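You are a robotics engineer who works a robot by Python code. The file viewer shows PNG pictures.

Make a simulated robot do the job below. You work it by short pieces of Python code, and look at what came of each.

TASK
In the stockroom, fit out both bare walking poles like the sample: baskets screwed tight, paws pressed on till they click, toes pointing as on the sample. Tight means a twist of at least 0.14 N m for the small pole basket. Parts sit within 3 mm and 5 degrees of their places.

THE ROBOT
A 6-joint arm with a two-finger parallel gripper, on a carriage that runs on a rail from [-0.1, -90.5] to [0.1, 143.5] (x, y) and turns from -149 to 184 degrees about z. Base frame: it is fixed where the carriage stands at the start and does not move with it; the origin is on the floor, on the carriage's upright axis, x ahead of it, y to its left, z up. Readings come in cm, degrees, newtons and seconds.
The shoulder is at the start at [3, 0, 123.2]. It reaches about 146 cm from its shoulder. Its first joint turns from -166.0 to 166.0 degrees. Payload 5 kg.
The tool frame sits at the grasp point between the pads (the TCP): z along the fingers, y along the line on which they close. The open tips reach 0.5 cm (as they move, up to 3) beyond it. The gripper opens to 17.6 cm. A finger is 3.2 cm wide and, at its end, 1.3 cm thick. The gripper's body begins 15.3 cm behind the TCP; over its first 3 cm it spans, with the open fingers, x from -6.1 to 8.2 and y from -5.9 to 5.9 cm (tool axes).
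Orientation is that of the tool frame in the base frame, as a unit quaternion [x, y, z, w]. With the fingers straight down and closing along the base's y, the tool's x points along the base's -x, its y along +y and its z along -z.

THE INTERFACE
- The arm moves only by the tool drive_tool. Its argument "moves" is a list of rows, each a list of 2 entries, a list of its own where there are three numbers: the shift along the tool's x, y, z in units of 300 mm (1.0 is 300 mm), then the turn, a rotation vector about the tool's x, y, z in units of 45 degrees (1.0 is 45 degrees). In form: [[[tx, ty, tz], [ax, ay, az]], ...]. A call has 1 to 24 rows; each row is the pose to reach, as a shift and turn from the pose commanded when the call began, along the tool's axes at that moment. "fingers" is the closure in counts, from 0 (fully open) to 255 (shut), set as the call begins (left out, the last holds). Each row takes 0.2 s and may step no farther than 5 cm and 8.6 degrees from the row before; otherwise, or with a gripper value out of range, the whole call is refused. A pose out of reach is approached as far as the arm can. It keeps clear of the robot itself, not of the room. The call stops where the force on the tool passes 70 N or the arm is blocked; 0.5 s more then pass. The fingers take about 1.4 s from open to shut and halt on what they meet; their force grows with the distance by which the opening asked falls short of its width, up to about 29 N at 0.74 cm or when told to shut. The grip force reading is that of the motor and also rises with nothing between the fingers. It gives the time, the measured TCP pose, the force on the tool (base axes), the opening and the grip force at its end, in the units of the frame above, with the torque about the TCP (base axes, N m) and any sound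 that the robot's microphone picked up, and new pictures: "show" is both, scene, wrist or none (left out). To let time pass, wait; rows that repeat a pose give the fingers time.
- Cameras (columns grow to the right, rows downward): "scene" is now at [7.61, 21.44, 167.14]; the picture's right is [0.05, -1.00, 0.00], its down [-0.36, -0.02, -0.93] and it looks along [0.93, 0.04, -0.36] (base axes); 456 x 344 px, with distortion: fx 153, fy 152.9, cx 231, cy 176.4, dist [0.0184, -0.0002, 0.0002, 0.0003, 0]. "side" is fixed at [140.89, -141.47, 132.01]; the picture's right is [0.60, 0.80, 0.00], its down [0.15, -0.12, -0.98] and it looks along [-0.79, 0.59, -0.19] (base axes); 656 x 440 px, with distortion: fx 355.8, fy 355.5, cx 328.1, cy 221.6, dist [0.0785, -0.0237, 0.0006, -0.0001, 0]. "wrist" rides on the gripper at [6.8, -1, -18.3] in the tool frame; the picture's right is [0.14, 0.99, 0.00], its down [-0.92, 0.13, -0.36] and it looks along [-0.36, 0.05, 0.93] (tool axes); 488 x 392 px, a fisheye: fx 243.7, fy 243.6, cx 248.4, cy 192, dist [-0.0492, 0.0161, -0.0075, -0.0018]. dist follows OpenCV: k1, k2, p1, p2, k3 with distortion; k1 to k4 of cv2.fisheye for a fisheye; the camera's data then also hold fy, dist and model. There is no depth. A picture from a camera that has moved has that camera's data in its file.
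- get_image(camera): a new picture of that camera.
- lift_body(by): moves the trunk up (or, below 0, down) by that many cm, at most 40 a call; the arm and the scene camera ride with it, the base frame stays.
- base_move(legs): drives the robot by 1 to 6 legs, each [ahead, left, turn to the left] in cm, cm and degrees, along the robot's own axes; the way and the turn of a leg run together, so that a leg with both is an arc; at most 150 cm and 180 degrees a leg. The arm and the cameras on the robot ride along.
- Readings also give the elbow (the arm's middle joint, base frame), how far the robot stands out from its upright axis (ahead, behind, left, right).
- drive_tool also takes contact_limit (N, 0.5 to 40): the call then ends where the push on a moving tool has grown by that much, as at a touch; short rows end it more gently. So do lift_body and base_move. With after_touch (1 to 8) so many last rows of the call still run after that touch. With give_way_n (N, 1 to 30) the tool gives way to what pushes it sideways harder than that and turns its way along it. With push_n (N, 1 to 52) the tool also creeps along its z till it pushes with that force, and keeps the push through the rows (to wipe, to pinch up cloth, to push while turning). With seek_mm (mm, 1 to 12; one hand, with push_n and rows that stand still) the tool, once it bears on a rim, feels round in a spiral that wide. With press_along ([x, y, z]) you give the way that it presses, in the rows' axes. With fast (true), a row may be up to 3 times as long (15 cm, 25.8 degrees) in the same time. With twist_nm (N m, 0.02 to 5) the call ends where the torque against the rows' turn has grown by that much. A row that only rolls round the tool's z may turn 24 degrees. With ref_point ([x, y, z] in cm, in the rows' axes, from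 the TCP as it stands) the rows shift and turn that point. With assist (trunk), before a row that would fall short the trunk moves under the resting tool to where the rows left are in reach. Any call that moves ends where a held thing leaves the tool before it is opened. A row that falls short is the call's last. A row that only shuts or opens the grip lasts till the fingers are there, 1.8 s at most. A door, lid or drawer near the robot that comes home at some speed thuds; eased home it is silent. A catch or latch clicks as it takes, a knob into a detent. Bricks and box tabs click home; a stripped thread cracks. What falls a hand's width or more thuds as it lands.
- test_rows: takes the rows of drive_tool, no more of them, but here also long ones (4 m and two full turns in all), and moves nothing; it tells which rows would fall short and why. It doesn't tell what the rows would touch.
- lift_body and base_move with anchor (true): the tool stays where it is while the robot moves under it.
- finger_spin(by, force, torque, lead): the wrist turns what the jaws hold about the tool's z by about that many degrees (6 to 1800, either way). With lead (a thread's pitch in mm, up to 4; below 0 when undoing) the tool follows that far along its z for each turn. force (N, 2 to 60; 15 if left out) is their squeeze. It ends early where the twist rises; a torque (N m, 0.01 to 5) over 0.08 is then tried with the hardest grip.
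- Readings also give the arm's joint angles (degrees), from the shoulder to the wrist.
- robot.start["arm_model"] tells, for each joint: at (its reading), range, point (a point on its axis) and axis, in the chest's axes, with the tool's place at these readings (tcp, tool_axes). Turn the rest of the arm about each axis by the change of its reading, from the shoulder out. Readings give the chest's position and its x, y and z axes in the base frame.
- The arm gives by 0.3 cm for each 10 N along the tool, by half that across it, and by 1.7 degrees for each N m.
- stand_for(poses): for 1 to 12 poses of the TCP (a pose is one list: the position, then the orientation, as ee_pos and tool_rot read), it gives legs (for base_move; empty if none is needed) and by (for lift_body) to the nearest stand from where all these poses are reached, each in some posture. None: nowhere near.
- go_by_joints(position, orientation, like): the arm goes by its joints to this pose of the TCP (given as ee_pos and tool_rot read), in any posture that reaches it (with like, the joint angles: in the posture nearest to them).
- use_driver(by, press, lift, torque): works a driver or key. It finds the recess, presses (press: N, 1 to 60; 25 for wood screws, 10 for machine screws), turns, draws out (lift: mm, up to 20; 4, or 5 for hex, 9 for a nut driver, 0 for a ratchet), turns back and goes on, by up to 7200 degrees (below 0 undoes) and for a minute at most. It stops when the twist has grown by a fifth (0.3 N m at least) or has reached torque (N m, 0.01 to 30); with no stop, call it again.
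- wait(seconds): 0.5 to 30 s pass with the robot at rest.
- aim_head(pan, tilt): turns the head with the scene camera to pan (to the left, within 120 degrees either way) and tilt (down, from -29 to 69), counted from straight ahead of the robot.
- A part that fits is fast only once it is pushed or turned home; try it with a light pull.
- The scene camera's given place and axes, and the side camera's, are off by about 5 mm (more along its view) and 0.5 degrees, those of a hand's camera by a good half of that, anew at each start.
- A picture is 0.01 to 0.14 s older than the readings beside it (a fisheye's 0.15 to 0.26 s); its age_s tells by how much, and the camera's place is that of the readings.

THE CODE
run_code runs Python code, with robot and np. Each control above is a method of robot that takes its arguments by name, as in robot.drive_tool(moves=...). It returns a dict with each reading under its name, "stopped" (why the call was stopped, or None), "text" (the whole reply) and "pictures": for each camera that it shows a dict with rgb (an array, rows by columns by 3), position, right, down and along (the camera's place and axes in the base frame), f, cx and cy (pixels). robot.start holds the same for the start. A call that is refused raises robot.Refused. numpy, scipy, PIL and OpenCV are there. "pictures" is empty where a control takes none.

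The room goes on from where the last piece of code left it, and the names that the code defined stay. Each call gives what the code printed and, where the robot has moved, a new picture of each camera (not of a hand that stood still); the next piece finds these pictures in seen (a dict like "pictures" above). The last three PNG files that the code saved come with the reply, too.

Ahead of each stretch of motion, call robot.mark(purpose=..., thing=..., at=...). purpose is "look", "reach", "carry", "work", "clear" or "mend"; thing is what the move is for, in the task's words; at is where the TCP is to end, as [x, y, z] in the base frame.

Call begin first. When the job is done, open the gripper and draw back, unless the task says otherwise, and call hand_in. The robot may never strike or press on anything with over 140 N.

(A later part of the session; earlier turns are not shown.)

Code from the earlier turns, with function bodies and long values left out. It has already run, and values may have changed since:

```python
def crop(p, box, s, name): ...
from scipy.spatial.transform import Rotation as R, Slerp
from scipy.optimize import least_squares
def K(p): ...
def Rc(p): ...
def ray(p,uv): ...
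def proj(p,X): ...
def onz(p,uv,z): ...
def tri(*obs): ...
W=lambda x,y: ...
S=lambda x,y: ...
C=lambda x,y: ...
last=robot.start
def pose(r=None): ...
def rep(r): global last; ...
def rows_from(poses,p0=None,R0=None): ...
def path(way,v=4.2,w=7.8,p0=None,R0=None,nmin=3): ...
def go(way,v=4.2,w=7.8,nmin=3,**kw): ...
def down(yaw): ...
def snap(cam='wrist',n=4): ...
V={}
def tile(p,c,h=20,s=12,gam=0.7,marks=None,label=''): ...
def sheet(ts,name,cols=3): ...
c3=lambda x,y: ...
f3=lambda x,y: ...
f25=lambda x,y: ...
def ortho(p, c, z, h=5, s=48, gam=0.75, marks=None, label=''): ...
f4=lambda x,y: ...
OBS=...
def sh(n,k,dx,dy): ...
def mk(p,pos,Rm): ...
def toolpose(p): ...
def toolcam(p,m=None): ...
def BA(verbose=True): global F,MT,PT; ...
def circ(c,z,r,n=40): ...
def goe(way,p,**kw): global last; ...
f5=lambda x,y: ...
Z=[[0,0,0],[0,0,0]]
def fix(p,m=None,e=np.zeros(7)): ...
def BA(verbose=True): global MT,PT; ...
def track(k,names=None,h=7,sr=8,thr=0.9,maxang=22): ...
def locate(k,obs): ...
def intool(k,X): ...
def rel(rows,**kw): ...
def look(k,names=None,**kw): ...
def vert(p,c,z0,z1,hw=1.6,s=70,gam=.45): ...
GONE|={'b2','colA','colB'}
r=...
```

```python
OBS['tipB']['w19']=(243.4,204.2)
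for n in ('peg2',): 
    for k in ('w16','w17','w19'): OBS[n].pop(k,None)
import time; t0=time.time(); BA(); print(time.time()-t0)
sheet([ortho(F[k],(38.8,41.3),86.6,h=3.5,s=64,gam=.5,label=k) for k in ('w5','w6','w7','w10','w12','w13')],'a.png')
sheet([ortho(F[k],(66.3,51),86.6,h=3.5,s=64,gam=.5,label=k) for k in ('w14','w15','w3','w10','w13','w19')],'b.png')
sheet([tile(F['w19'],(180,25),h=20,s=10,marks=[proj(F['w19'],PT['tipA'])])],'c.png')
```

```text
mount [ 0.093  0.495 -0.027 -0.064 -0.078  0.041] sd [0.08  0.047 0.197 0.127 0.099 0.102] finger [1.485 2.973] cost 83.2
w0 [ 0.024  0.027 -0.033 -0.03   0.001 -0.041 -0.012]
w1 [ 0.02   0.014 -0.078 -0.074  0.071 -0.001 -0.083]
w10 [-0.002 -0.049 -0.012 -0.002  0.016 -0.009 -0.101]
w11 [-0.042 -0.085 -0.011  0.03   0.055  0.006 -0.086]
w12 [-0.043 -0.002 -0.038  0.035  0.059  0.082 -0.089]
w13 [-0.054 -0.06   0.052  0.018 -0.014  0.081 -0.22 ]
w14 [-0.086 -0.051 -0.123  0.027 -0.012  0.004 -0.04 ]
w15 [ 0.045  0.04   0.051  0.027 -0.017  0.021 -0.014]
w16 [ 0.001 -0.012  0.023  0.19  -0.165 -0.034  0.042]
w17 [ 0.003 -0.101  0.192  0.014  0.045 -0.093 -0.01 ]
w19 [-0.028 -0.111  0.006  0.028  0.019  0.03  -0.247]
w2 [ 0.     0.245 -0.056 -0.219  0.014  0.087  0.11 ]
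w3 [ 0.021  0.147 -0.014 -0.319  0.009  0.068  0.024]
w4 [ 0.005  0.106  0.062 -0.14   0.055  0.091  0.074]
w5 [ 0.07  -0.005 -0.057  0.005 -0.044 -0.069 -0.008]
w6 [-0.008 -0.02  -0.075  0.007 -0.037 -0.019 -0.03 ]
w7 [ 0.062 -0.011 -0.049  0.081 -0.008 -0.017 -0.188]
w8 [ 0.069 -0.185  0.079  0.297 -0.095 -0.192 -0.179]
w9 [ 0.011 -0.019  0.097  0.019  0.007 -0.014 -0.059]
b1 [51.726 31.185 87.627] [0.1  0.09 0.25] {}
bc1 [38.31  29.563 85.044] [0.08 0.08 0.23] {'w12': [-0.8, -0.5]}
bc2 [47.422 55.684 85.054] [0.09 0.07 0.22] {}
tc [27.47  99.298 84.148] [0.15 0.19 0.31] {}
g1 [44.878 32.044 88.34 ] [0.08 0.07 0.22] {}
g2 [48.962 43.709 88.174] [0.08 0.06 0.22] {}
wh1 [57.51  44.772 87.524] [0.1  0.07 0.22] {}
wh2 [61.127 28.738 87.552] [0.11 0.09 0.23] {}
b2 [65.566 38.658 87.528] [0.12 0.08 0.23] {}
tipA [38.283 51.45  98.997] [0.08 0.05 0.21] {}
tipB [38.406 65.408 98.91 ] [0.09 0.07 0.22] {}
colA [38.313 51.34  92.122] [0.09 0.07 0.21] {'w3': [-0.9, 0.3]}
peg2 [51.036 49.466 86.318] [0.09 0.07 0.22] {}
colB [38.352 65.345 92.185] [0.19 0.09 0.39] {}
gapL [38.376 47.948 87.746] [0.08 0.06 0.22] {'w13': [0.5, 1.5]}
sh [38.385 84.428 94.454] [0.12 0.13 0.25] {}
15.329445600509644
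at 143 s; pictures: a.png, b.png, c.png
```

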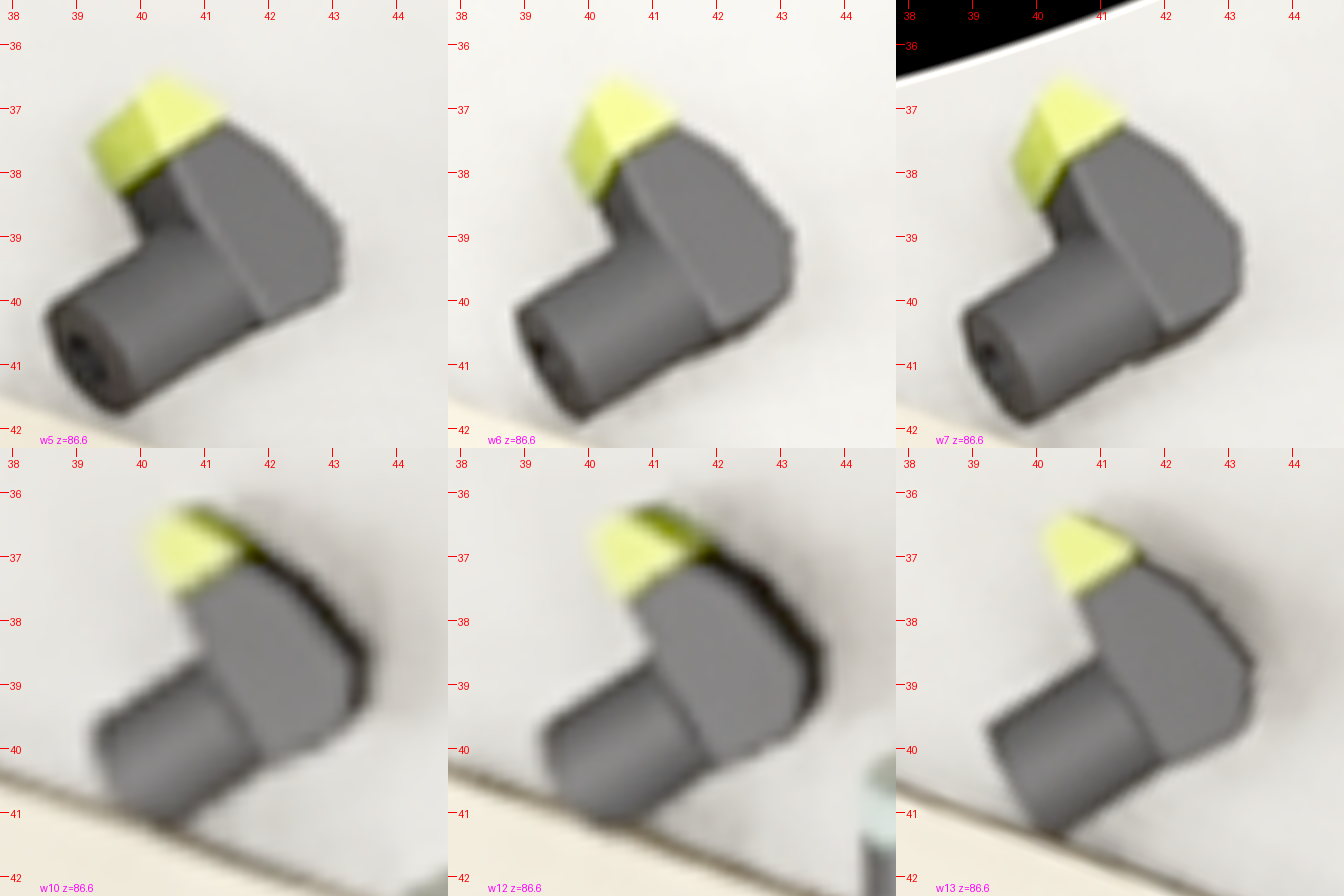

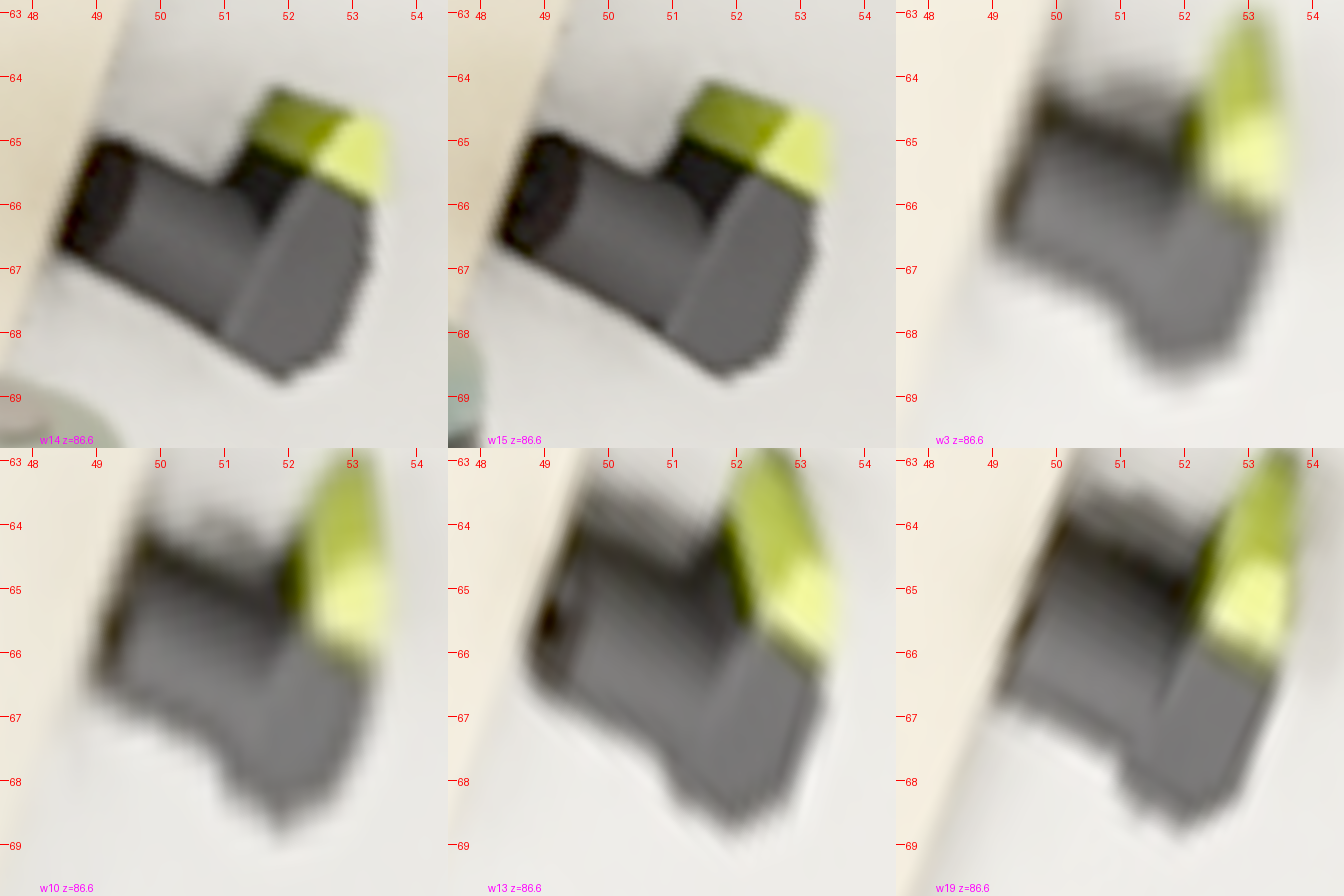

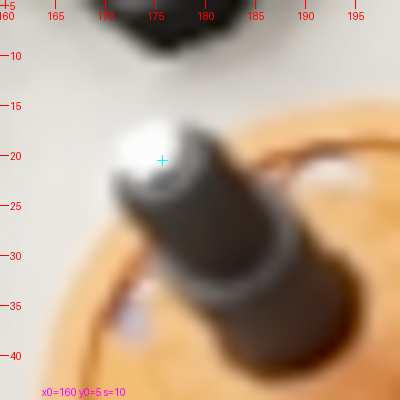

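```python
def opx(k,c,off,xy,z=86.6,h=3.5,s=64): return proj(F[k],[c[0]-h+(xy[1]-off[1])/s,c[1]-h+(xy[0]-off[0])/s,z])
c1=(38.8,41.3);c2=(66.3,51)
PK=[]
def add(i,k,c,off,**pts):
    for n,xy in pts.items(): PK.append((i,k,n,opx(k,c,off,xy)))
add(0,'w5',c1,(0,0),P1=(268,320),P2=(340,288),P3=(342,230),P4=(278,155),P5=(224,118),P6=(162,72),P7=(135,90),P8=(168,160),Q7=(88,143),Q8=(120,195),M=(88,357))
add(0,'w7',c1,(896,0),P1=(1170,330),P2=(1240,290),P3=(1240,232),P4=(1180,160),P5=(1127,122),P6=(1063,75),P7=(1035,95),P8=(1070,165),Q7=(1010,160),Q8=(1040,210),Q1=(1135,367),M=(996,366))
add(0,'w13',c1,(896,448),P1=(1165,765),P2=(1245,728),P3=(1250,667),P4=(1188,592),P5=(1138,555),P6=(1075,512),P7=(1042,530),P8=(1078,597),M=(1019,784))
add(1,'w15',c2,(448,0),P1=(665,335),P2=(722,380),P3=(778,352),P4=(816,255),P5=(818,203),P6=(828,120),P7=(793,108),P8=(756,168),Q7=(708,78),Q8=(678,135),M=(540,190))
add(1,'w14',c2,(0,0),P1=(220,335),P2=(281,382),P3=(338,350),P4=(372,260),P5=(372,205),P6=(388,122),P7=(352,112),P8=(313,168),Q7=(277,85),Q8=(247,138),M=(98,195))
add(1,'w19',c2,(896,448),P1=(1125,785),P2=(1182,832),P3=(1238,795),P5=(1278,665),P8=(1205,630),P7=(1245,565),P6=(1290,580))
# paw frame: x=t (toe), y=l, z=u (mouth -> sole)
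def shape(s):
    hw,u0=s[0],s[1]
    pr={1:(s[2],u0),2:(s[3],s[4]),3:(s[5],s[6]),4:(s[7],s[8]),5:(s[9],s[10]),6:(s[11],s[12]),7:(s[13],u0),8:(s[14],u0)}
    d={'M':np.zeros(3)}
    for i,(t,u) in pr.items(): d[f'P{i}']=np.array([t,hw,u]); d[f'Q{i}']=np.array([t,-hw,u])
    return d
def lying(a):
    a=np.radians(a); u=np.array([np.cos(a),np.sin(a),0]); l=np.array([0,0,1.]); return R.from_matrix(np.c_[np.cross(l,u),l,u])
s0=[1.05,2.4,-.85,-.9,3.7,0,4.4,1.5,4.1,2.4,3.6,3.45,3,3.45,2.4]
def res(x):
    d=shape(x[7:]); ps=[(np.r_[x[0:2],x[6]],lying(x[2])),(np.r_[x[3:5],x[6]],lying(x[5]))]
    return np.concatenate([proj(F[k],ps[i][0]+ps[i][1].apply(d[n]))-uv for i,k,n,uv in PK])
s=least_squares(res,np.r_[40.8,39.45,118,66,49.4,65,85.2,s0],loss='soft_l1',f_scale=.7); x=s.x; print(x,np.std(s.fun))
SH=shape(x[7:]); PAW=[(np.r_[x[0:2],x[6]],lying(x[2])),(np.r_[x[3:5],x[6]],lying(x[5]))]
def wire(o,Q,rn=1.0):
    L=[[SH[f'{c}{i}'] for i in (1,2,3,4,5,6,7,8,1)] for c in 'PQ']+[[SH[f'P{i}'],SH[f'Q{i}']] for i in (1,2,3,5,6,7)]+[[SH['P5'],SH['P8']],circ([0,0],0,rn),circ([0,0],0,.45)]
    return [o+Q.apply(np.array(l)) for l in L]
sheet([ortho(F[k],c1,86.3,h=3.5,s=64,gam=.5,label=k,marks=wire(*PAW[0])) for k in ('w5','w7','w13')]+[ortho(F[k],c2,86.3,h=3.5,s=64,gam=.5,label=k,marks=wire(*PAW[1])) for k in ('w14','w15','w19')],'a.png')
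def mounted(a): return R.from_euler('z',-90+a,degrees=True)
F['w18']=fix(V['w18']); locate('w18',track('w18',[n for n in PT if n not in GONE]))
sheet([ortho(F[k],(38.4,83),100.3,h=3.5,s=64,gam=.6,label=k,marks=wire(np.array([38.39,84.43,96.7]),mounted(0))) for k in ('w0','w1','w2','w16','w17','w18')],'b.png')
```

```text
[ 40.643  39.629 120.619  66.176  49.486  60.223  85.362   0.989   2.32
  -0.981  -1.08    3.557  -0.274   4.067   1.264   3.843   2.115   3.427
   3.288   2.94    3.164   2.056] 0.5143171537886646
  bc1 w17 5 0.99 [-0.25 -0.25] ;  bc2 w19 12 0.7 [-8. -5.] x;  tc w3 3 0.98 [0.75 0.5 ] ;  g1 w1 5 0.99 [0.25 0.5 ] ;  g2 w1 1 0.99 [0.5 0. ] ;  wh1 w1 2 0.97 [ 0.75 -0.25] ;  wh2 w17 5 0.41 [8.   7.75] x;  tipA w1 6 0.97 [1.  1.5] ;  tipB w2 4 0.86 [-0.75  4.  ] x;  peg2 w3 20 0.87 [ 2.25 -0.5 ] x;  gapL w2 7 0.76 [-3.    1.75] x;  sh w3 5 0.88 [ 0.75 -0.25] x;
w18 e [-0.037 -0.106 -0.033 -0.022 -0.065 -0.025  0.002] res {'bc1': 0.7, 'tc': 0.2, 'g1': 0.7, 'g2': 0.6, 'wh1': 0.4, 'tipA': 0.6} 
 tool [38.241 65.365 97.418] z axis [-0.005  0.002 -1.   ]
at 143 s; pictures: a.png, b.png
```

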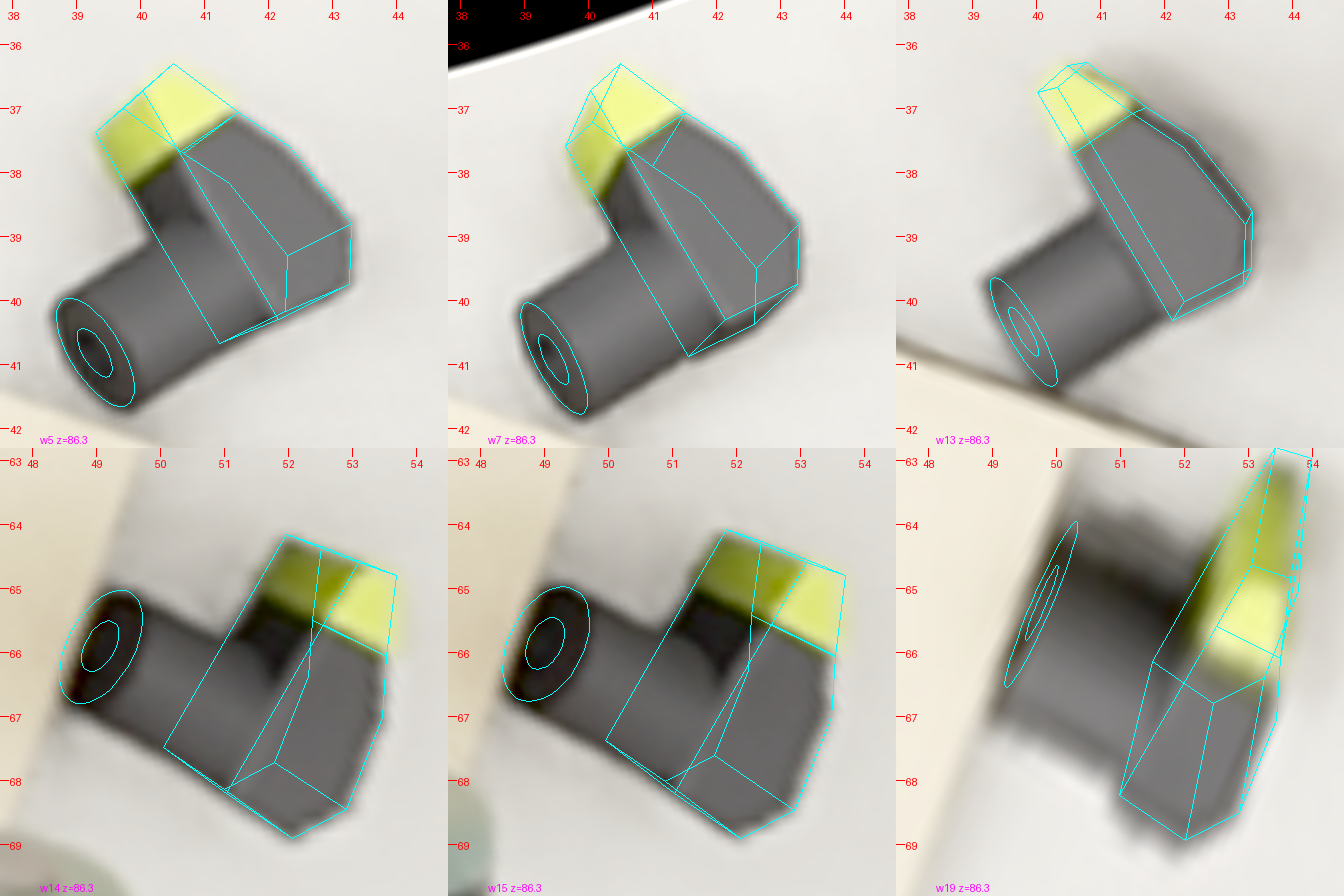

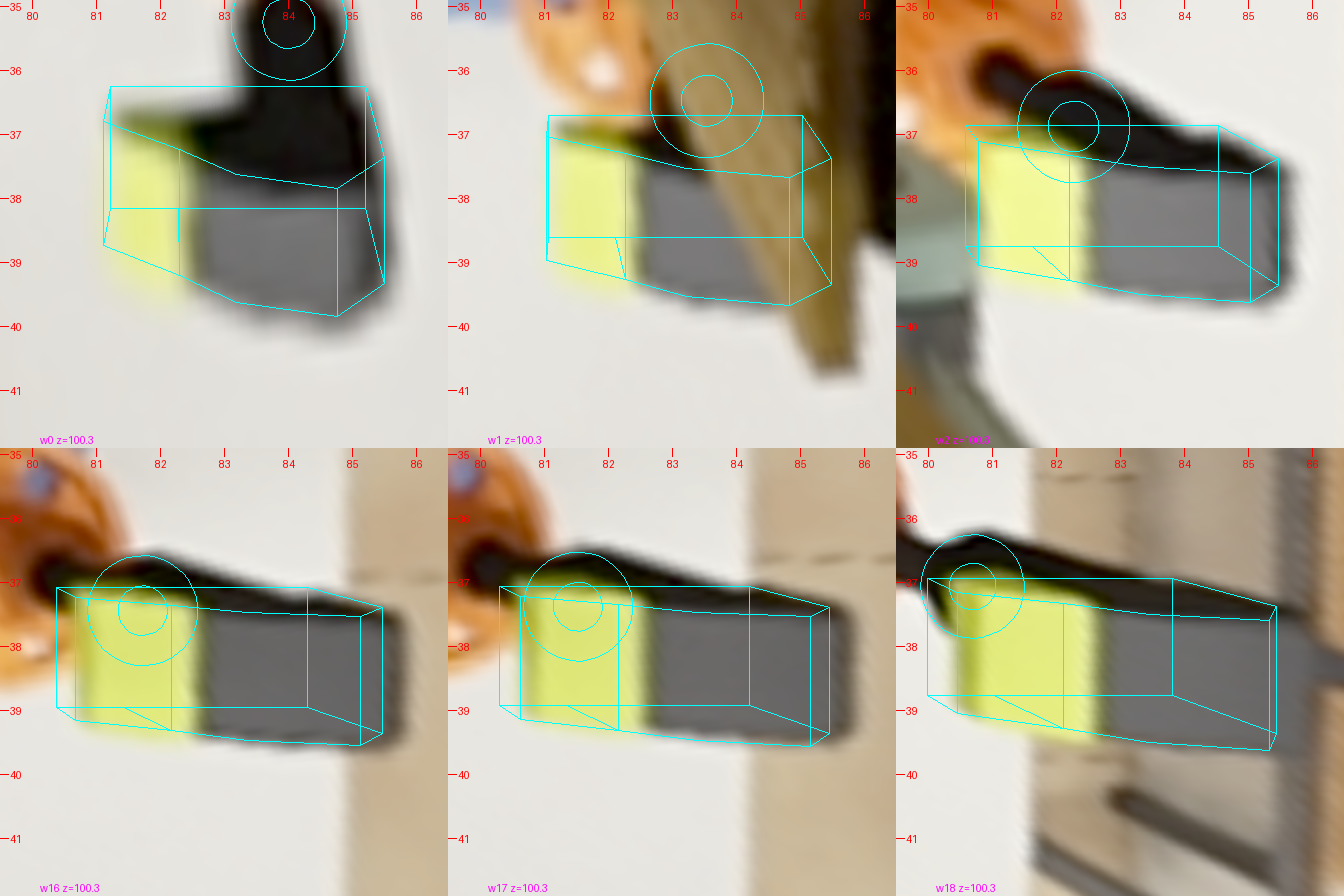

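```python
AM=robot.start['arm_model']
def fk(q,chest=np.array([0.02,-0.01,123.26]),pts=False):
    Rm=R.identity(); t=np.zeros(3); J=[]
    for i in range(7):
        a=np.array(AM['axis'][i]); p=np.array(AM['point'][i]); J.append(Rm.apply(p)+t+chest)
        if np.linalg.norm(a)<.5: continue
        Ri=R.from_rotvec(a/np.linalg.norm(a)*np.radians(q[i]-AM['at'][i])); t=t+Rm.apply(p-Ri.apply(p)); Rm=Rm*Ri
    o=Rm.apply(AM['tcp'])+t+chest; Q=Rm*R.from_matrix(np.array(AM['tool_axes']).T)
    return (o,Q,J) if pts else (o,Q)
def ik(p,Q,q0):
    ii=[0,1,3,4,5,6]
    def f(x):
        q=np.zeros(7);q[ii]=x;o,Qq=fk(q); return np.r_[o-p,np.degrees((Q.inv()*Qq).as_rotvec())*.5]
    s=least_squares(f,np.array(q0)[ii]); q=np.zeros(7);q[ii]=s.x; return q,np.linalg.norm(s.fun)
print(fk(last['joint angles'])[0],last['ee_pos'])
AL=20; ca,sa=np.cos(np.radians(AL)),np.sin(np.radians(AL))
tz=np.array([0,-ca,-sa]); tx=np.array([0,-sa,ca]); QG=R.from_matrix(np.c_[tx,np.cross(tz,tx),tz])   # tool in paw frame
# lowest finger corner (x=+1.6,z=2.97) at l=-0.65, u=3.5
PG=np.array([1.1,-0.65,3.5])-QG.apply([1.6,0,2.97])
print('paw origin in tool',QG.inv().apply(-PG),'toe contact',QG.inv().apply(np.array([[3.2,1,2.6],[3.2,-1,2.6]])-PG))
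def tool_for(o,Q): return o+Q.apply(PG),Q*QG
g1=tool_for(*PAW[0]); g2=tool_for(*PAW[1])
mA=tool_for(np.array([38.3,51.42,100.3]),mounted(0)); mB=tool_for(np.array([38.38,65.4,100.3]),mounted(0))
print(g1[0],g2[0],mA[0],mB[0])
print('pole A top / basket in tool at g1',g1[1].inv().apply(np.array([38.3,51.42,99.3])-g1[0]),g1[1].inv().apply(circ([38.3,51.42],92.8,2.8)-g1[0])[:,0].min())
up=np.array([0,0,1.])
def sim(way,p0,Q0,q):
    ps=path(way,p0=p0,R0=Q0)
    for p,Q in ps:
        q,e=ik(p,Q,q); print(p.round(1),q.round(0),round(e,2),'elbow',fk(q,pts=True)[2][3].round(0))
    return ps[-1][0],ps[-1][1],q
p,Q=pose(); q=last['joint angles']
def between(Qa,Qb,f): return Slerp([0,1],R.concatenate([Qa,Qb]))(f)
wayP1=[(p+[.15,0,7],between(Q,g1[1],.03)),([38,55,106.5],between(Q,g1[1],.5)),(g1[0]+[.5,-.5,16],between(Q,g1[1],.92)),(g1[0]+up*9,g1[1]),(g1[0]+up*3.5,g1[1])]
p,Q,q=sim(wayP1,p,Q,q); print()
p,Q,q=sim([(g1[0]+[.5,-.5,10],between(g1[1],mA[1],.03)),([42,43,106],between(g1[1],mA[1],.45)),(mA[0]+up*2,mA[1]),mA],g1[0],Q,q); print()
print(ik(*mB,q)); print(ik(*g2,[-40,45,0,100,20,40,150]))
```

```text
[38.099 65.486 96.669] [38.14, 65.5, 96.54]
paw origin in tool [-1.911  1.1    3.556] toe contact [[ 0.19  -2.1    1.727]
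 [ 0.874 -2.1    3.607]]
[38.162 41.661 88.05 ] [66.717 52.646 88.05 ] [ 40.988  50.32  103.312] [ 41.068  64.3   103.312]
pole A top / basket in tool at g1 [  3.978   5.09  -13.42 ] 3.5766987291598293
[38.2 65.5 98.1] [-61.  41.   0. 107.   2.  32.  -3.] 0.0 elbow [ 25.  40. 169.]
[ 38.2  65.5 101.3] [-61.  39.   0. 107.   2.  34.  -1.] 0.0 elbow [ 24.  39. 171.]
[ 38.3  65.4 103.9] [-62.  37.   0. 107.   0.  36.   5.] 0.0 elbow [ 23.  38. 172.]
[ 38.3  64.9 104.6] [-62.  36.   0. 108.  -2.  35.  15.] 0.0 elbow [ 23.  37. 173.]
[ 38.2  63.8 105.2] [-62.  35.   0. 109.  -5.  35.  25.] 0.0 elbow [ 22.  36. 174.]
[ 38.2  62.4 105.7] [-63.  34.   0. 111.  -8.  34.  36.] 0.0 elbow [ 21.  35. 175.]
[ 38.1  60.7 106. ] [-63.  33.   0. 113. -11.  34.  46.] 0.0 elbow [ 21.  35. 175.]
[ 38.1  58.9 106.3] [-63.  32.   0. 115. -14.  33.  56.] 0.0 elbow [ 20.  34. 176.]
[ 38.   57.1 106.4] [-63.  31.   0. 117. -17.  33.  66.] 0.0 elbow [ 20.  33. 177.]
[ 38.   55.3 106.5] [-63.  30.   0. 118. -20.  33.  76.] 0.0 elbow [ 20.  33. 177.]
[ 38.   53.4 106.5] [-63.  30.   0. 120. -22.  33.  86.] 0.0 elbow [ 20.  32. 177.]
[ 38.1  51.  106.4] [-62.  29.   0. 122. -25.  33.  95.] 0.0 elbow [ 19.  32. 178.]
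[ 38.2  48.3 106.1] [-62.  29.   0. 124. -27.  33. 104.] 0.0 elbow [ 20.  31. 178.]
[ 38.4  45.6 105.8] [-61.  28.   0. 126. -29.  33. 113.] 0.0 elbow [ 20.  30. 178.]
[ 38.5  43.4 105.4] [-60.  28.   0. 128. -31.  33. 121.] 0.0 elbow [ 20.  30. 178.]
[ 38.6  41.8 104.8] [-60.  29.   0. 128. -32.  33. 130.] 0.0 elbow [ 21.  30. 178.]
[ 38.7  41.2 104.1] [-60.  30.   0. 128. -32.  34. 137.] 0.0 elbow [ 21.  31. 177.]
[ 38.3  41.5 100.4] [-60.  33.   0. 128. -34.  32. 146.] 0.0 elbow [ 23.  34. 175.]
[38.2 41.7 96.3] [-60.  38.   0. 128. -37.  30. 154.] 0.0 elbow [ 24.  37. 172.]
[38.2 41.7 93.1] [-60.  41.   0. 128. -40.  27. 158.] 0.0 elbow [ 26.  40. 170.]
[38.2 41.7 91.5] [-60.  42.   0. 128. -42.  26. 161.] 0.0 elbow [ 26.  41. 168.]

[38.2 41.6 89.6] [-60.  44.   0. 128. -45.  24. 163.] 0.0 elbow [ 27.  42. 167.]
[38.3 41.4 92.7] [-60.  41.   0. 129. -40.  26. 157.] 0.0 elbow [ 26.  39. 170.]
[38.5 41.2 96.8] [-59.  37.   0. 128. -34.  29. 149.] 0.0 elbow [ 25.  36. 173.]
[38.9 41.2 99.6] [-56.  33.   0. 128. -24.  29. 132.] 0.0 elbow [ 25.  33. 175.]
[ 39.6  41.4 101.6] [-52.  31.   0. 126. -11.  30. 113.] 0.0 elbow [ 26.  30. 176.]
[ 40.4  41.7 103.3] [-48.  31.   0. 124.   0.  34.  95.] 0.0 elbow [ 28.  27. 177.]
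[ 41.1  42.1 104.7] [-45.  31.   0. 122.   9.  39.  81.] 0.0 elbow [ 29.  26. 177.]
[ 41.7  42.5 105.6] [-42.  32.   0. 119.  15.  44.  69.] 0.0 elbow [ 31.  25. 176.]
[ 42.  43. 106.] [-39.  33.   0. 116.  20.  50.  59.] 0.0 elbow [ 34.  25. 175.]
[ 42.   43.6 106. ] [-37.  36.   0. 114.  24.  55.  51.] 0.0 elbow [ 36.  25. 173.]
[ 41.8  44.7 106. ] [-36.  39.   0. 111.  26.  61.  44.] 0.0 elbow [ 38.  26. 171.]
[ 41.7  45.9 105.9] [-36.  42.   0. 107.  29.  67.  39.] 0.0 elbow [ 41.  27. 169.]
[ 41.5  47.3 105.9] [-35.  45.   0. 104.  31.  74.  34.] 0.0 elbow [ 43.  28. 166.]
[ 41.3  48.5 105.8] [-35.  48.   0. 100.  32.  80.  29.] 0.0 elbow [ 45.  30. 163.]
[ 41.1  49.5 105.6] [-36.  52.   0.  97.  33.  86.  25.] 0.0 elbow [ 47.  31. 160.]
[ 41.   50.2 105.5] [-36.  55.   0.  93.  34.  92.  21.] 0.0 elbow [ 48.  33. 157.]
[ 41.   50.3 104.9] [-36.  58.   0.  91.  34.  96.  18.] 0.0 elbow [ 49.  34. 154.]
[ 41.   50.3 103.3] [-36.  59.   0.  91.  34.  95.  17.] 0.0 elbow [ 50.  34. 153.]

(array([-42.841,  64.255,   0.   ,  75.013,  40.614, 100.971,  26.865]), np.float64(1.890392516906462e-12))
(array([-42.04 ,  60.386,   0.   ,  77.858,  -7.004,  61.008, 166.257]), np.float64(2.807217496262796e-13))
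at 143 s; pictures: none, as the robot has not moved
```

```python
p,Q=pose()
ps=path(wayP1)
t=robot.test_rows(moves=rows_from(ps+[g1])); print(t['text'])
```

```text
every row is in reach
at 143 s; pictures: scene, wrist, side
```

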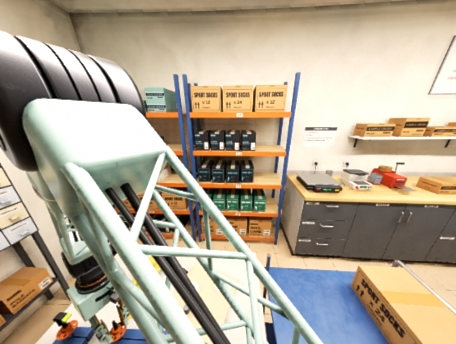

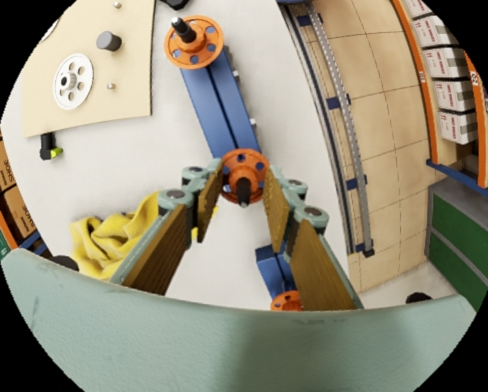

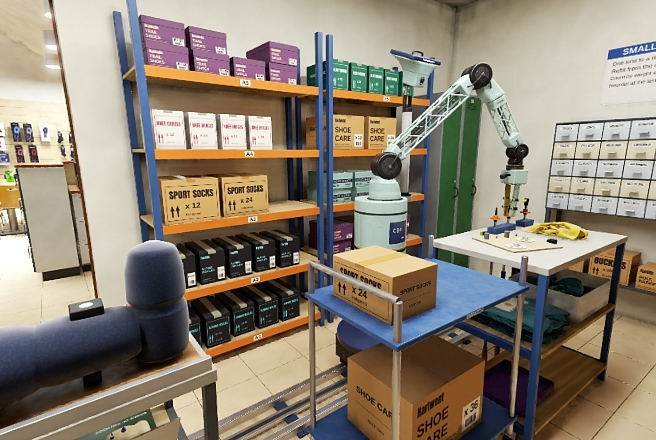

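```python
robot.mark(purpose='reach',thing='paw',at=g1[0].tolist())
r=rep(robot.drive_tool(moves=rows_from(ps+ps[-1:]),fingers=172))
look('w20',maxang=30)
sheet([ortho(F['w20'],c1,86.3,h=5,s=64,gam=.5,marks=wire(*PAW[0])),ortho(F['w20'],c1,86.3,h=5,s=64,gam=.5)],'a.png')
```

```text
t 147.8 pos [38.14, 41.23, 91.58] rot [0.489, 0.855, -0.088, 0.151] F [-0.1, -0.4, 0.6] T [0.01, -0.01, 0.0] w 5.69 gf 0.1 
  q [-60.2, 42.1, 0.0, 128.4, -42.4, 26.3, 160.7] stopped: None
   joints allow a turn about the tool's z of : [10.0, -330.0]
   stops so far : 1, the hardest at 100 N
  bc1 w1 2 0.51 [-2.5  3.5] x;  bc2 w3 14 0.97 [-1.    1.75] ;  g1 w1 5 0.98 [-2.25  2.  ] ;  g2 w0 12 0.85 [-1.   0.5] x;  wh1 w12 12 0.99 [-1.75  2.  ] ;  wh2 w2 13 0.29 [3. 5.] x;  tipA w12 21 0.77 [-8.    3.75] x;  peg2 w12 11 0.6 [-8.    2.25] x;  gapL w3 9 0.62 [-8.    1.75] x;
w20 e [ 0.188  0.212 -0.089  0.003  0.042 -0.053  0.096] res {'bc2': 0.3, 'g1': 0.7, 'wh1': 0.7} 
 tool [38.278 41.545 91.525] z axis [ 0.172 -0.298 -0.939]
at 148 s; pictures: scene, wrist, side, a.png
```

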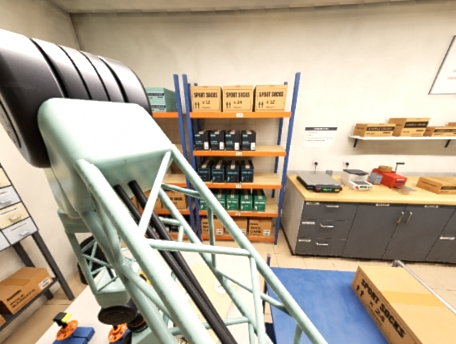

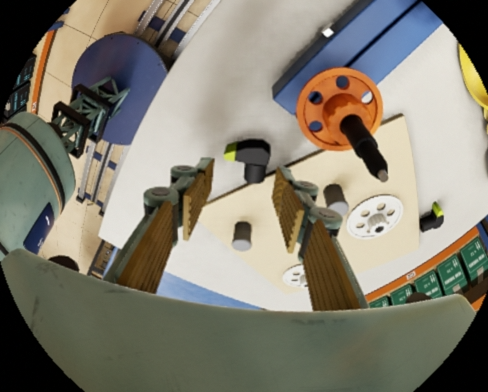

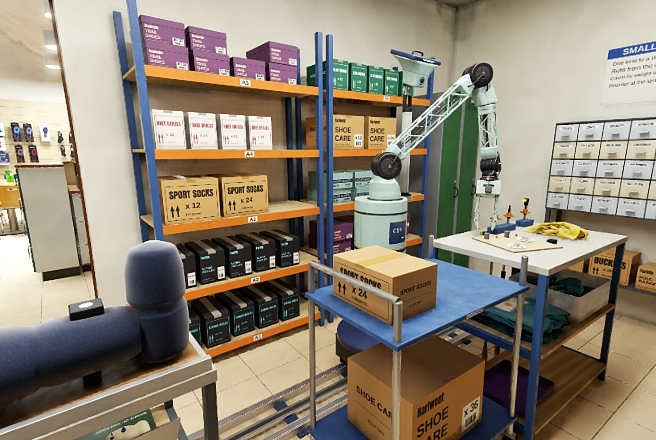

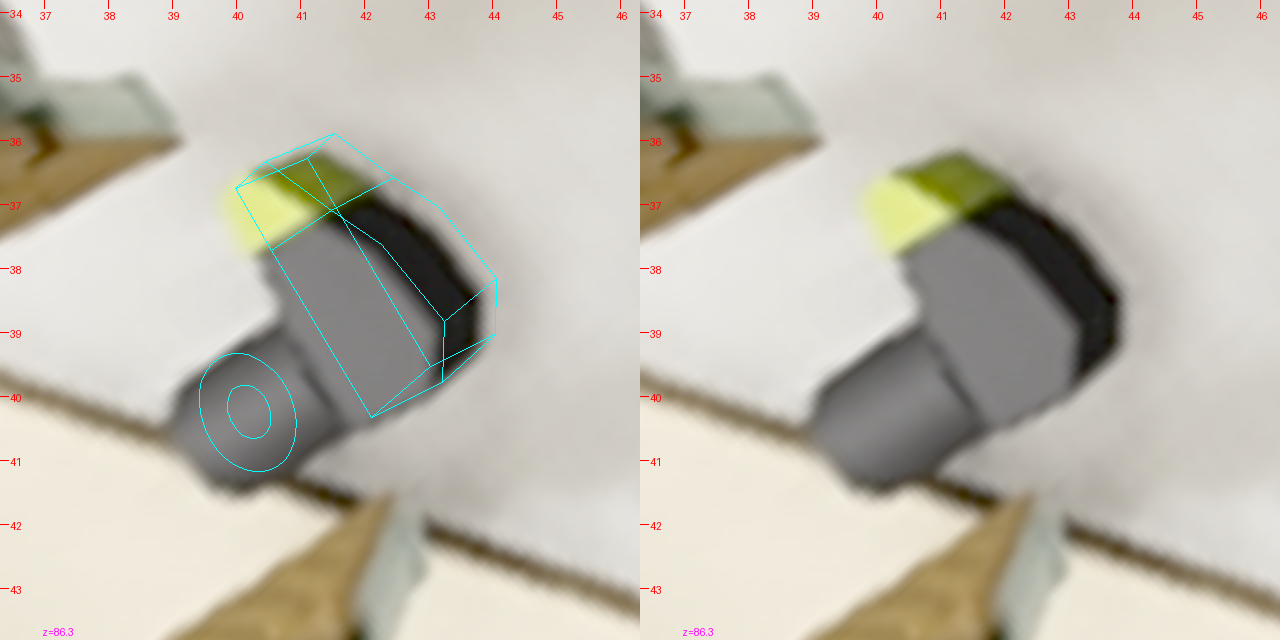

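```python
ns=['tipA','gapL','g1','g2','wh1','bc2']
sheet([tile(F['w20'],proj(F['w20'],PT[n]),h=15,s=10,marks=[proj(F['w20'],PT[n])],label=n) for n in ns],'a.png',3)
sheet([tile(F['w20'],(345,125),h=65,s=6,marks=[proj(F['w20'],circ([38.3,51.42],z,rr)) for z,rr in((94.5,1.25),(92.6,2.75),(97,.52),(98.9,.37))])],'b.png')
```

```text
at 148 s; pictures: a.png, b.png
```

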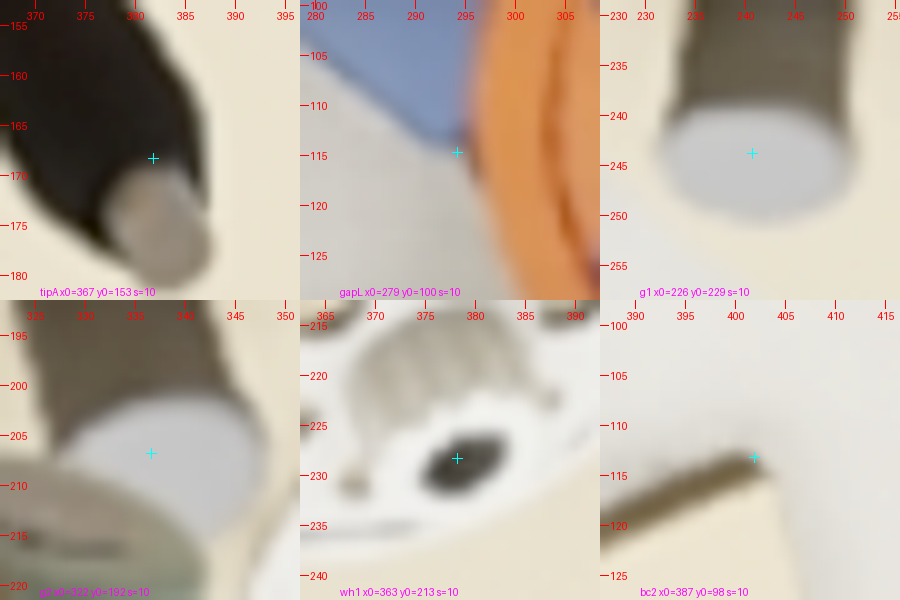

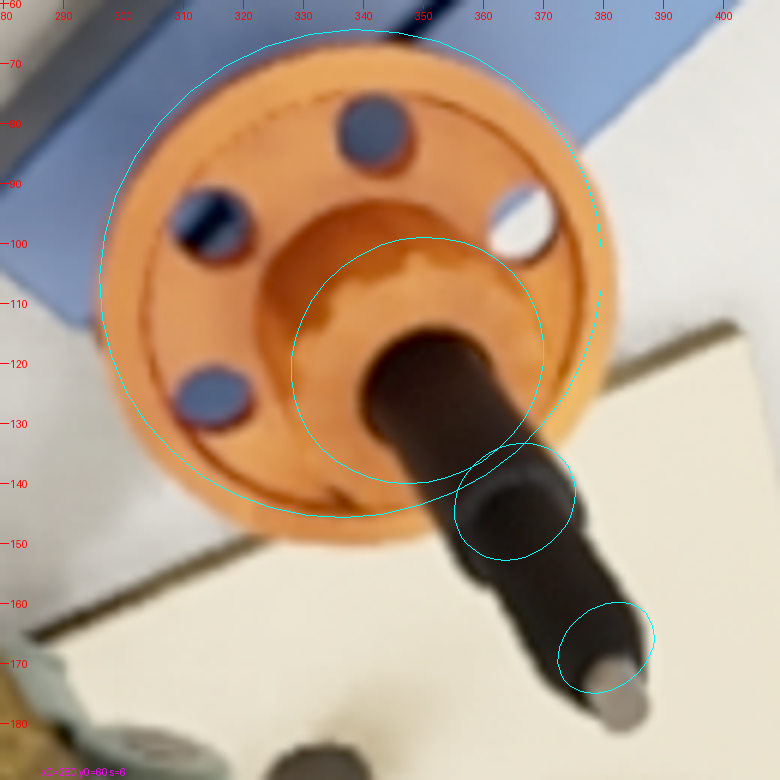

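```python
OBS['tipA']['w20']=(382.3,175.0); OBS['tipA']['w19']=(174.8,19.8); OBS['g2']['w20']=(337.3,208.8); OBS['g1']['w20']=(241.3,244.7); OBS['wh1']['w20']=(379,228.8); OBS['bc2']['w20']=(403,114.7)
BA()
PKo=list(PK)
def fitpaw(obs,o0,a0):
    def res(x): return np.concatenate([proj(F[k],x[:3]+lying(x[3]).apply(SH[n]))-uv for k,n,uv in obs]+[[(x[2]-o0[2])/.15]])
    s=least_squares(res,np.r_[o0,a0],loss='soft_l1',f_scale=.7); print(s.x,np.std(s.fun)); return s.x[:3],lying(s.x[3])
PAW[0]=fitpaw([(k,n,uv) for i,k,n,uv in PK if i==0],PAW[0][0],120)
PAW[1]=fitpaw([(k,n,uv) for i,k,n,uv in PK if i==1],PAW[1][0],60)
print(F['w20']['tool'][0])
sheet([ortho(F['w20'],c1,86.3,h=5,s=64,gam=.5,marks=wire(*PAW[0])),tile(F['w20'],(345,125),h=64,s=5,marks=[proj(F['w20'],circ(PT['tipA'],z,rr)) for z,rr in((94.5,1.25),(92.6,2.75),(97,.52),(98.9,.37))])],'a.png')
```

```text
mount [ 0.169  0.48  -0.087 -0.127 -0.069  0.055] sd [0.068 0.042 0.183 0.107 0.085 0.093] finger [1.493 2.99 ] cost 95.8
w0 [ 0.022  0.03  -0.038 -0.039  0.008 -0.04  -0.003]
w1 [ 0.02   0.014 -0.065 -0.074  0.083 -0.002 -0.083]
w10 [-0.006 -0.059 -0.005 -0.003  0.022 -0.008 -0.109]
w11 [-0.042 -0.104 -0.002  0.016  0.065  0.    -0.1  ]
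w12 [-0.037 -0.02  -0.035  0.013  0.088  0.061 -0.1  ]
w13 [-0.055 -0.055  0.051  0.012 -0.02   0.083 -0.207]
w14 [-0.073 -0.051 -0.104  0.023 -0.01   0.005 -0.065]
w15 [ 0.061  0.043  0.067  0.023 -0.013  0.021 -0.04 ]
w16 [ 0.006 -0.018  0.037  0.184 -0.139 -0.042  0.032]
w17 [ 0.008 -0.106  0.209  0.007  0.067 -0.1   -0.019]
w18 [-0.03  -0.113 -0.025 -0.034 -0.053 -0.039 -0.01 ]
w19 [-0.031 -0.059 -0.026  0.085  0.026  0.065 -0.23 ]
w2 [-0.001  0.242 -0.04  -0.218  0.022  0.089  0.106]
w20 [ 0.025  0.194 -0.119  0.051 -0.121  0.031  0.148]
w3 [ 0.021  0.128 -0.006 -0.341  0.026  0.06   0.017]
w4 [ 0.002  0.1    0.061 -0.133  0.059  0.096  0.052]
w5 [ 0.069 -0.011 -0.055  0.007 -0.036 -0.065 -0.032]
w6 [-0.009 -0.026 -0.067  0.007 -0.033 -0.016 -0.051]
w7 [ 0.066 -0.013 -0.048  0.078 -0.007 -0.016 -0.209]
w8 [ 0.066 -0.199  0.087  0.292 -0.089 -0.19  -0.186]
w9 [ 0.006 -0.028  0.104  0.017  0.012 -0.012 -0.068]
b1 [51.693 31.154 87.685] [0.1  0.09 0.23] {}
bc1 [38.269 29.541 85.12 ] [0.07 0.07 0.2 ] {'w12': [-0.9, -0.5]}
bc2 [47.397 55.701 85.081] [0.09 0.07 0.21] {'w3': [0.6, 0.6]}
tc [27.441 99.312 84.221] [0.14 0.18 0.29] {}
g1 [44.834 32.01  88.388] [0.08 0.07 0.2 ] {}
g2 [48.939 43.678 88.255] [0.08 0.06 0.2 ] {}
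wh1 [57.497 44.761 87.557] [0.09 0.07 0.2 ] {}
wh2 [61.103 28.698 87.605] [0.1  0.09 0.21] {}
b2 [65.555 38.624 87.581] [0.11 0.08 0.22] {}
tipA [38.261 51.407 99.049] [0.07 0.05 0.19] {}
tipB [38.37  65.398 98.969] [0.09 0.07 0.21] {}
colA [38.28  51.318 92.177] [0.08 0.07 0.2 ] {'w3': [-0.9, 0.3]}
peg2 [51.014 49.448 86.373] [0.08 0.07 0.21] {}
colB [38.346 65.329 92.19 ] [0.19 0.09 0.39] {}
gapL [38.345 47.927 87.802] [0.08 0.06 0.2 ] {'w13': [0.5, 1.5]}
sh [38.358 84.436 94.518] [0.12 0.13 0.24] {}
[ 40.597  39.62   85.356 120.603] 0.4710766797802771
[66.151 49.434 85.495 60.241] 0.47472014814722846
[38.076 41.56  91.495]
at 148 s; pictures: a.png
```

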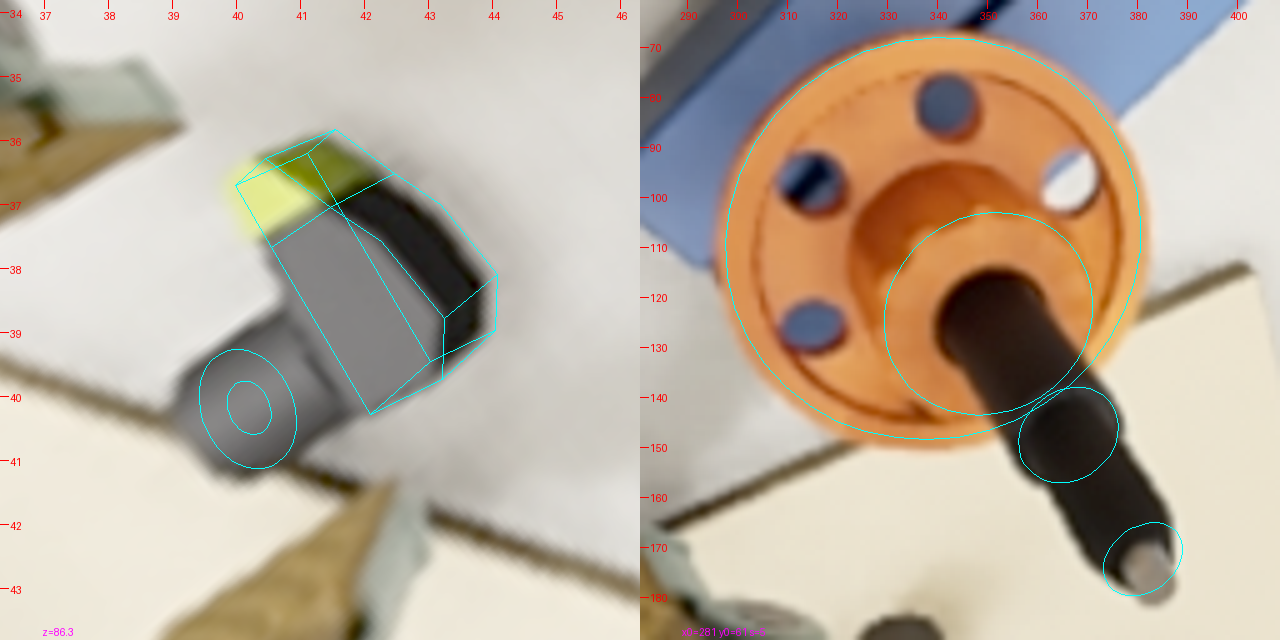

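```python
PAW[0]=(PAW[0][0]+[.04,-.1,.14],PAW[0][1]); g1=tool_for(*PAW[0]); print(g1[0])
r=goe([g1],F['w20'],v=1.5,contact_limit=5)
look('w21',maxang=30)
sheet([ortho(F['w21'],c1,86.3,h=5,s=64,gam=.5,marks=wire(*PAW[0])),tile(F['w21'],(245,180),h=45,s=7,gam=.6)],'a.png')
```

```text
[38.156 41.552 88.185]
t 149.9 pos [38.06, 41.5, 88.51] rot [0.489, 0.856, -0.084, 0.148] F [-0.8, 0.0, 0.6] T [0.04, -0.03, 0.0] w 5.69 gf 0.0 
  q [-60.1, 45.0, 0.0, 128.4, -47.1, 23.6, 165.8] stopped: stopped in row 4: the force on the tool changed by as much as was asked; the commanded pose now lies on the row's line, as far along as the tool got
   joints allow a turn about the tool's z of : [0.0, -340.0]
   stops so far : 1, the hardest at 100 N
   stopped in row 4 : the force on the tool changed by as much as was asked; the commanded pose now lies on the row's line, as far along as the tool got
  bc1 w1 5 0.73 [-1.    4.75] x;  bc2 w20 4 0.98 [-1.25  1.  ] ;  g1 w20 5 1.0 [-0.5   0.25] ;  g2 w20 5 0.68 [-7.   -4.75] x;  wh1 w20 4 0.98 [-1.  0.] ;  tipA w20 15 0.81 [-2.25  1.25] x;  peg2 w12 16 0.44 [-8.  6.] x;  gapL w2 12 0.8 [-3.5   1.25] x;  sh w10 23 0.52 [-0.25  1.75] x;
w21 e [ 0.039  0.061  0.033 -0.038 -0.002  0.006  0.05 ] res {'bc2': 0.3, 'g1': 0.4, 'wh1': 0.6} 
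 tool [38.111 41.719 88.411] z axis [ 0.172 -0.288 -0.942]
at 150 s; pictures: scene, wrist, side, a.png
```

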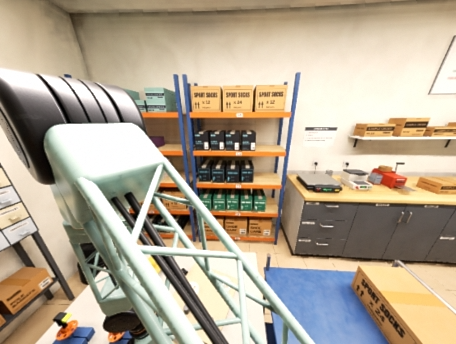

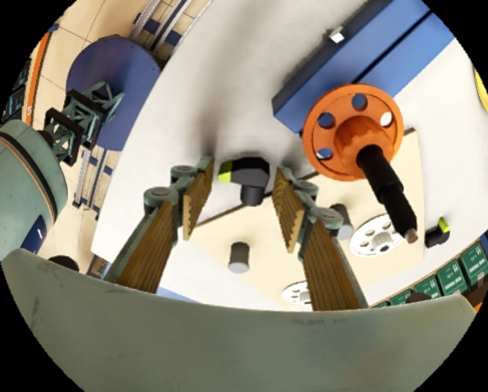

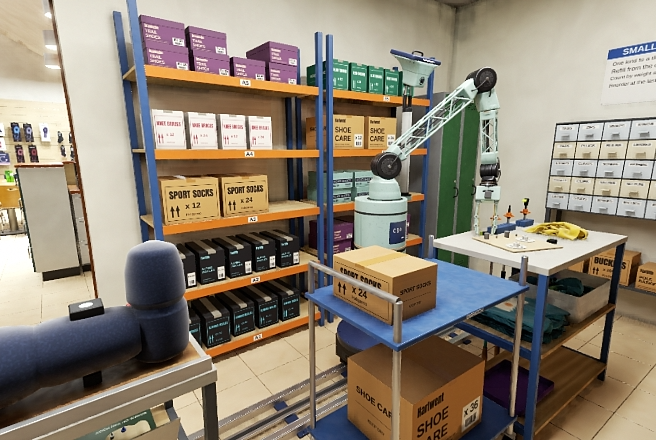

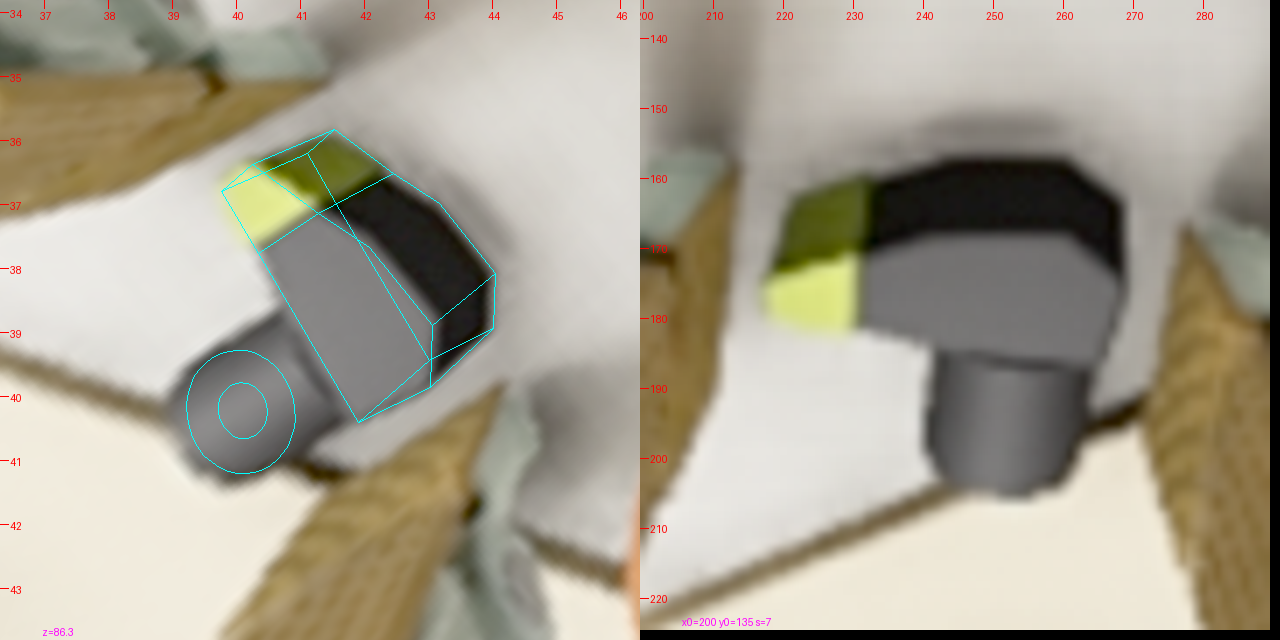

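```python
def relb(rows,**kw):
    Q=pose()[1]; return rel([np.r_[Q.inv().apply(r_[:3]),Q.inv().apply(r_[3:6]) if len(r_)>3 else np.zeros(3)] for r_ in map(np.array,rows)],**kw)
u1=PAW[0][1].apply([0,0,1])
r=relb([u1*.42+up*.08],contact_limit=5)
r=rep(robot.drive_tool(moves=[Z],fingers=255))
look('w22',maxang=30)
tc=toolcam(V['w22'])
sheet([ortho(F['w22'],c1,86.3,h=5,s=64,gam=.5,marks=wire(*PAW[0])),tile(F['w22'],(243,183),h=35,s=11,gam=.6)],'a.png')
```

```text
t 150.6 pos [38.0, 41.82, 88.5] rot [0.489, 0.855, -0.085, 0.149] F [-0.6, -0.9, -0.2] T [0.0, 0.01, 0.02] w 5.69 gf 0.0 
  q [-60.5, 44.9, 0.0, 128.1, -46.2, 23.9, 165.2] stopped: None
   joints allow a turn about the tool's z of : [0.0, -340.0]
   stops so far : 1, the hardest at 100 N
t 151.8 pos [37.95, 41.76, 88.44] rot [0.489, 0.855, -0.086, 0.148] F [-0.7, 0.0, -0.4] T [0.0, -0.02, -0.01] w 4.46 gf 28.7 
  q [-60.5, 45.0, 0.0, 128.1, -46.2, 23.9, 165.1] stopped: None
   mean force : [-0.14, -0.16, 0.02]
   joints allow a turn about the tool's z of : [0.0, -340.0]
   stops so far : 1, the hardest at 100 N
  bc1 w1 5 0.63 [8.   7.25] x;  bc2 w21 1 0.99 [-1.    1.25] ;  g1 w21 0 1.0 [-1.    0.75] ;  g2 w20 5 0.56 [-1.25  1.75] x;  wh1 w21 0 0.99 [-1.25  1.  ] ;  tipA w20 15 0.82 [-3.5  3. ] x;  peg2 w12 16 0.26 [ 3.5  -1.25] x;  gapL w2 12 0.63 [-4.75  3.  ] x;  sh w10 23 0.61 [-5.75  8.  ] x;
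w22 e [ 0.06   0.097 -0.015 -0.035  0.012 -0.005  0.094] res {'bc2': 0.2, 'g1': 0.5, 'wh1': 0.4} 
 tool [37.925 42.055 88.433] z axis [ 0.17  -0.29  -0.942]
at 152 s; pictures: scene, wrist, side, a.png
```

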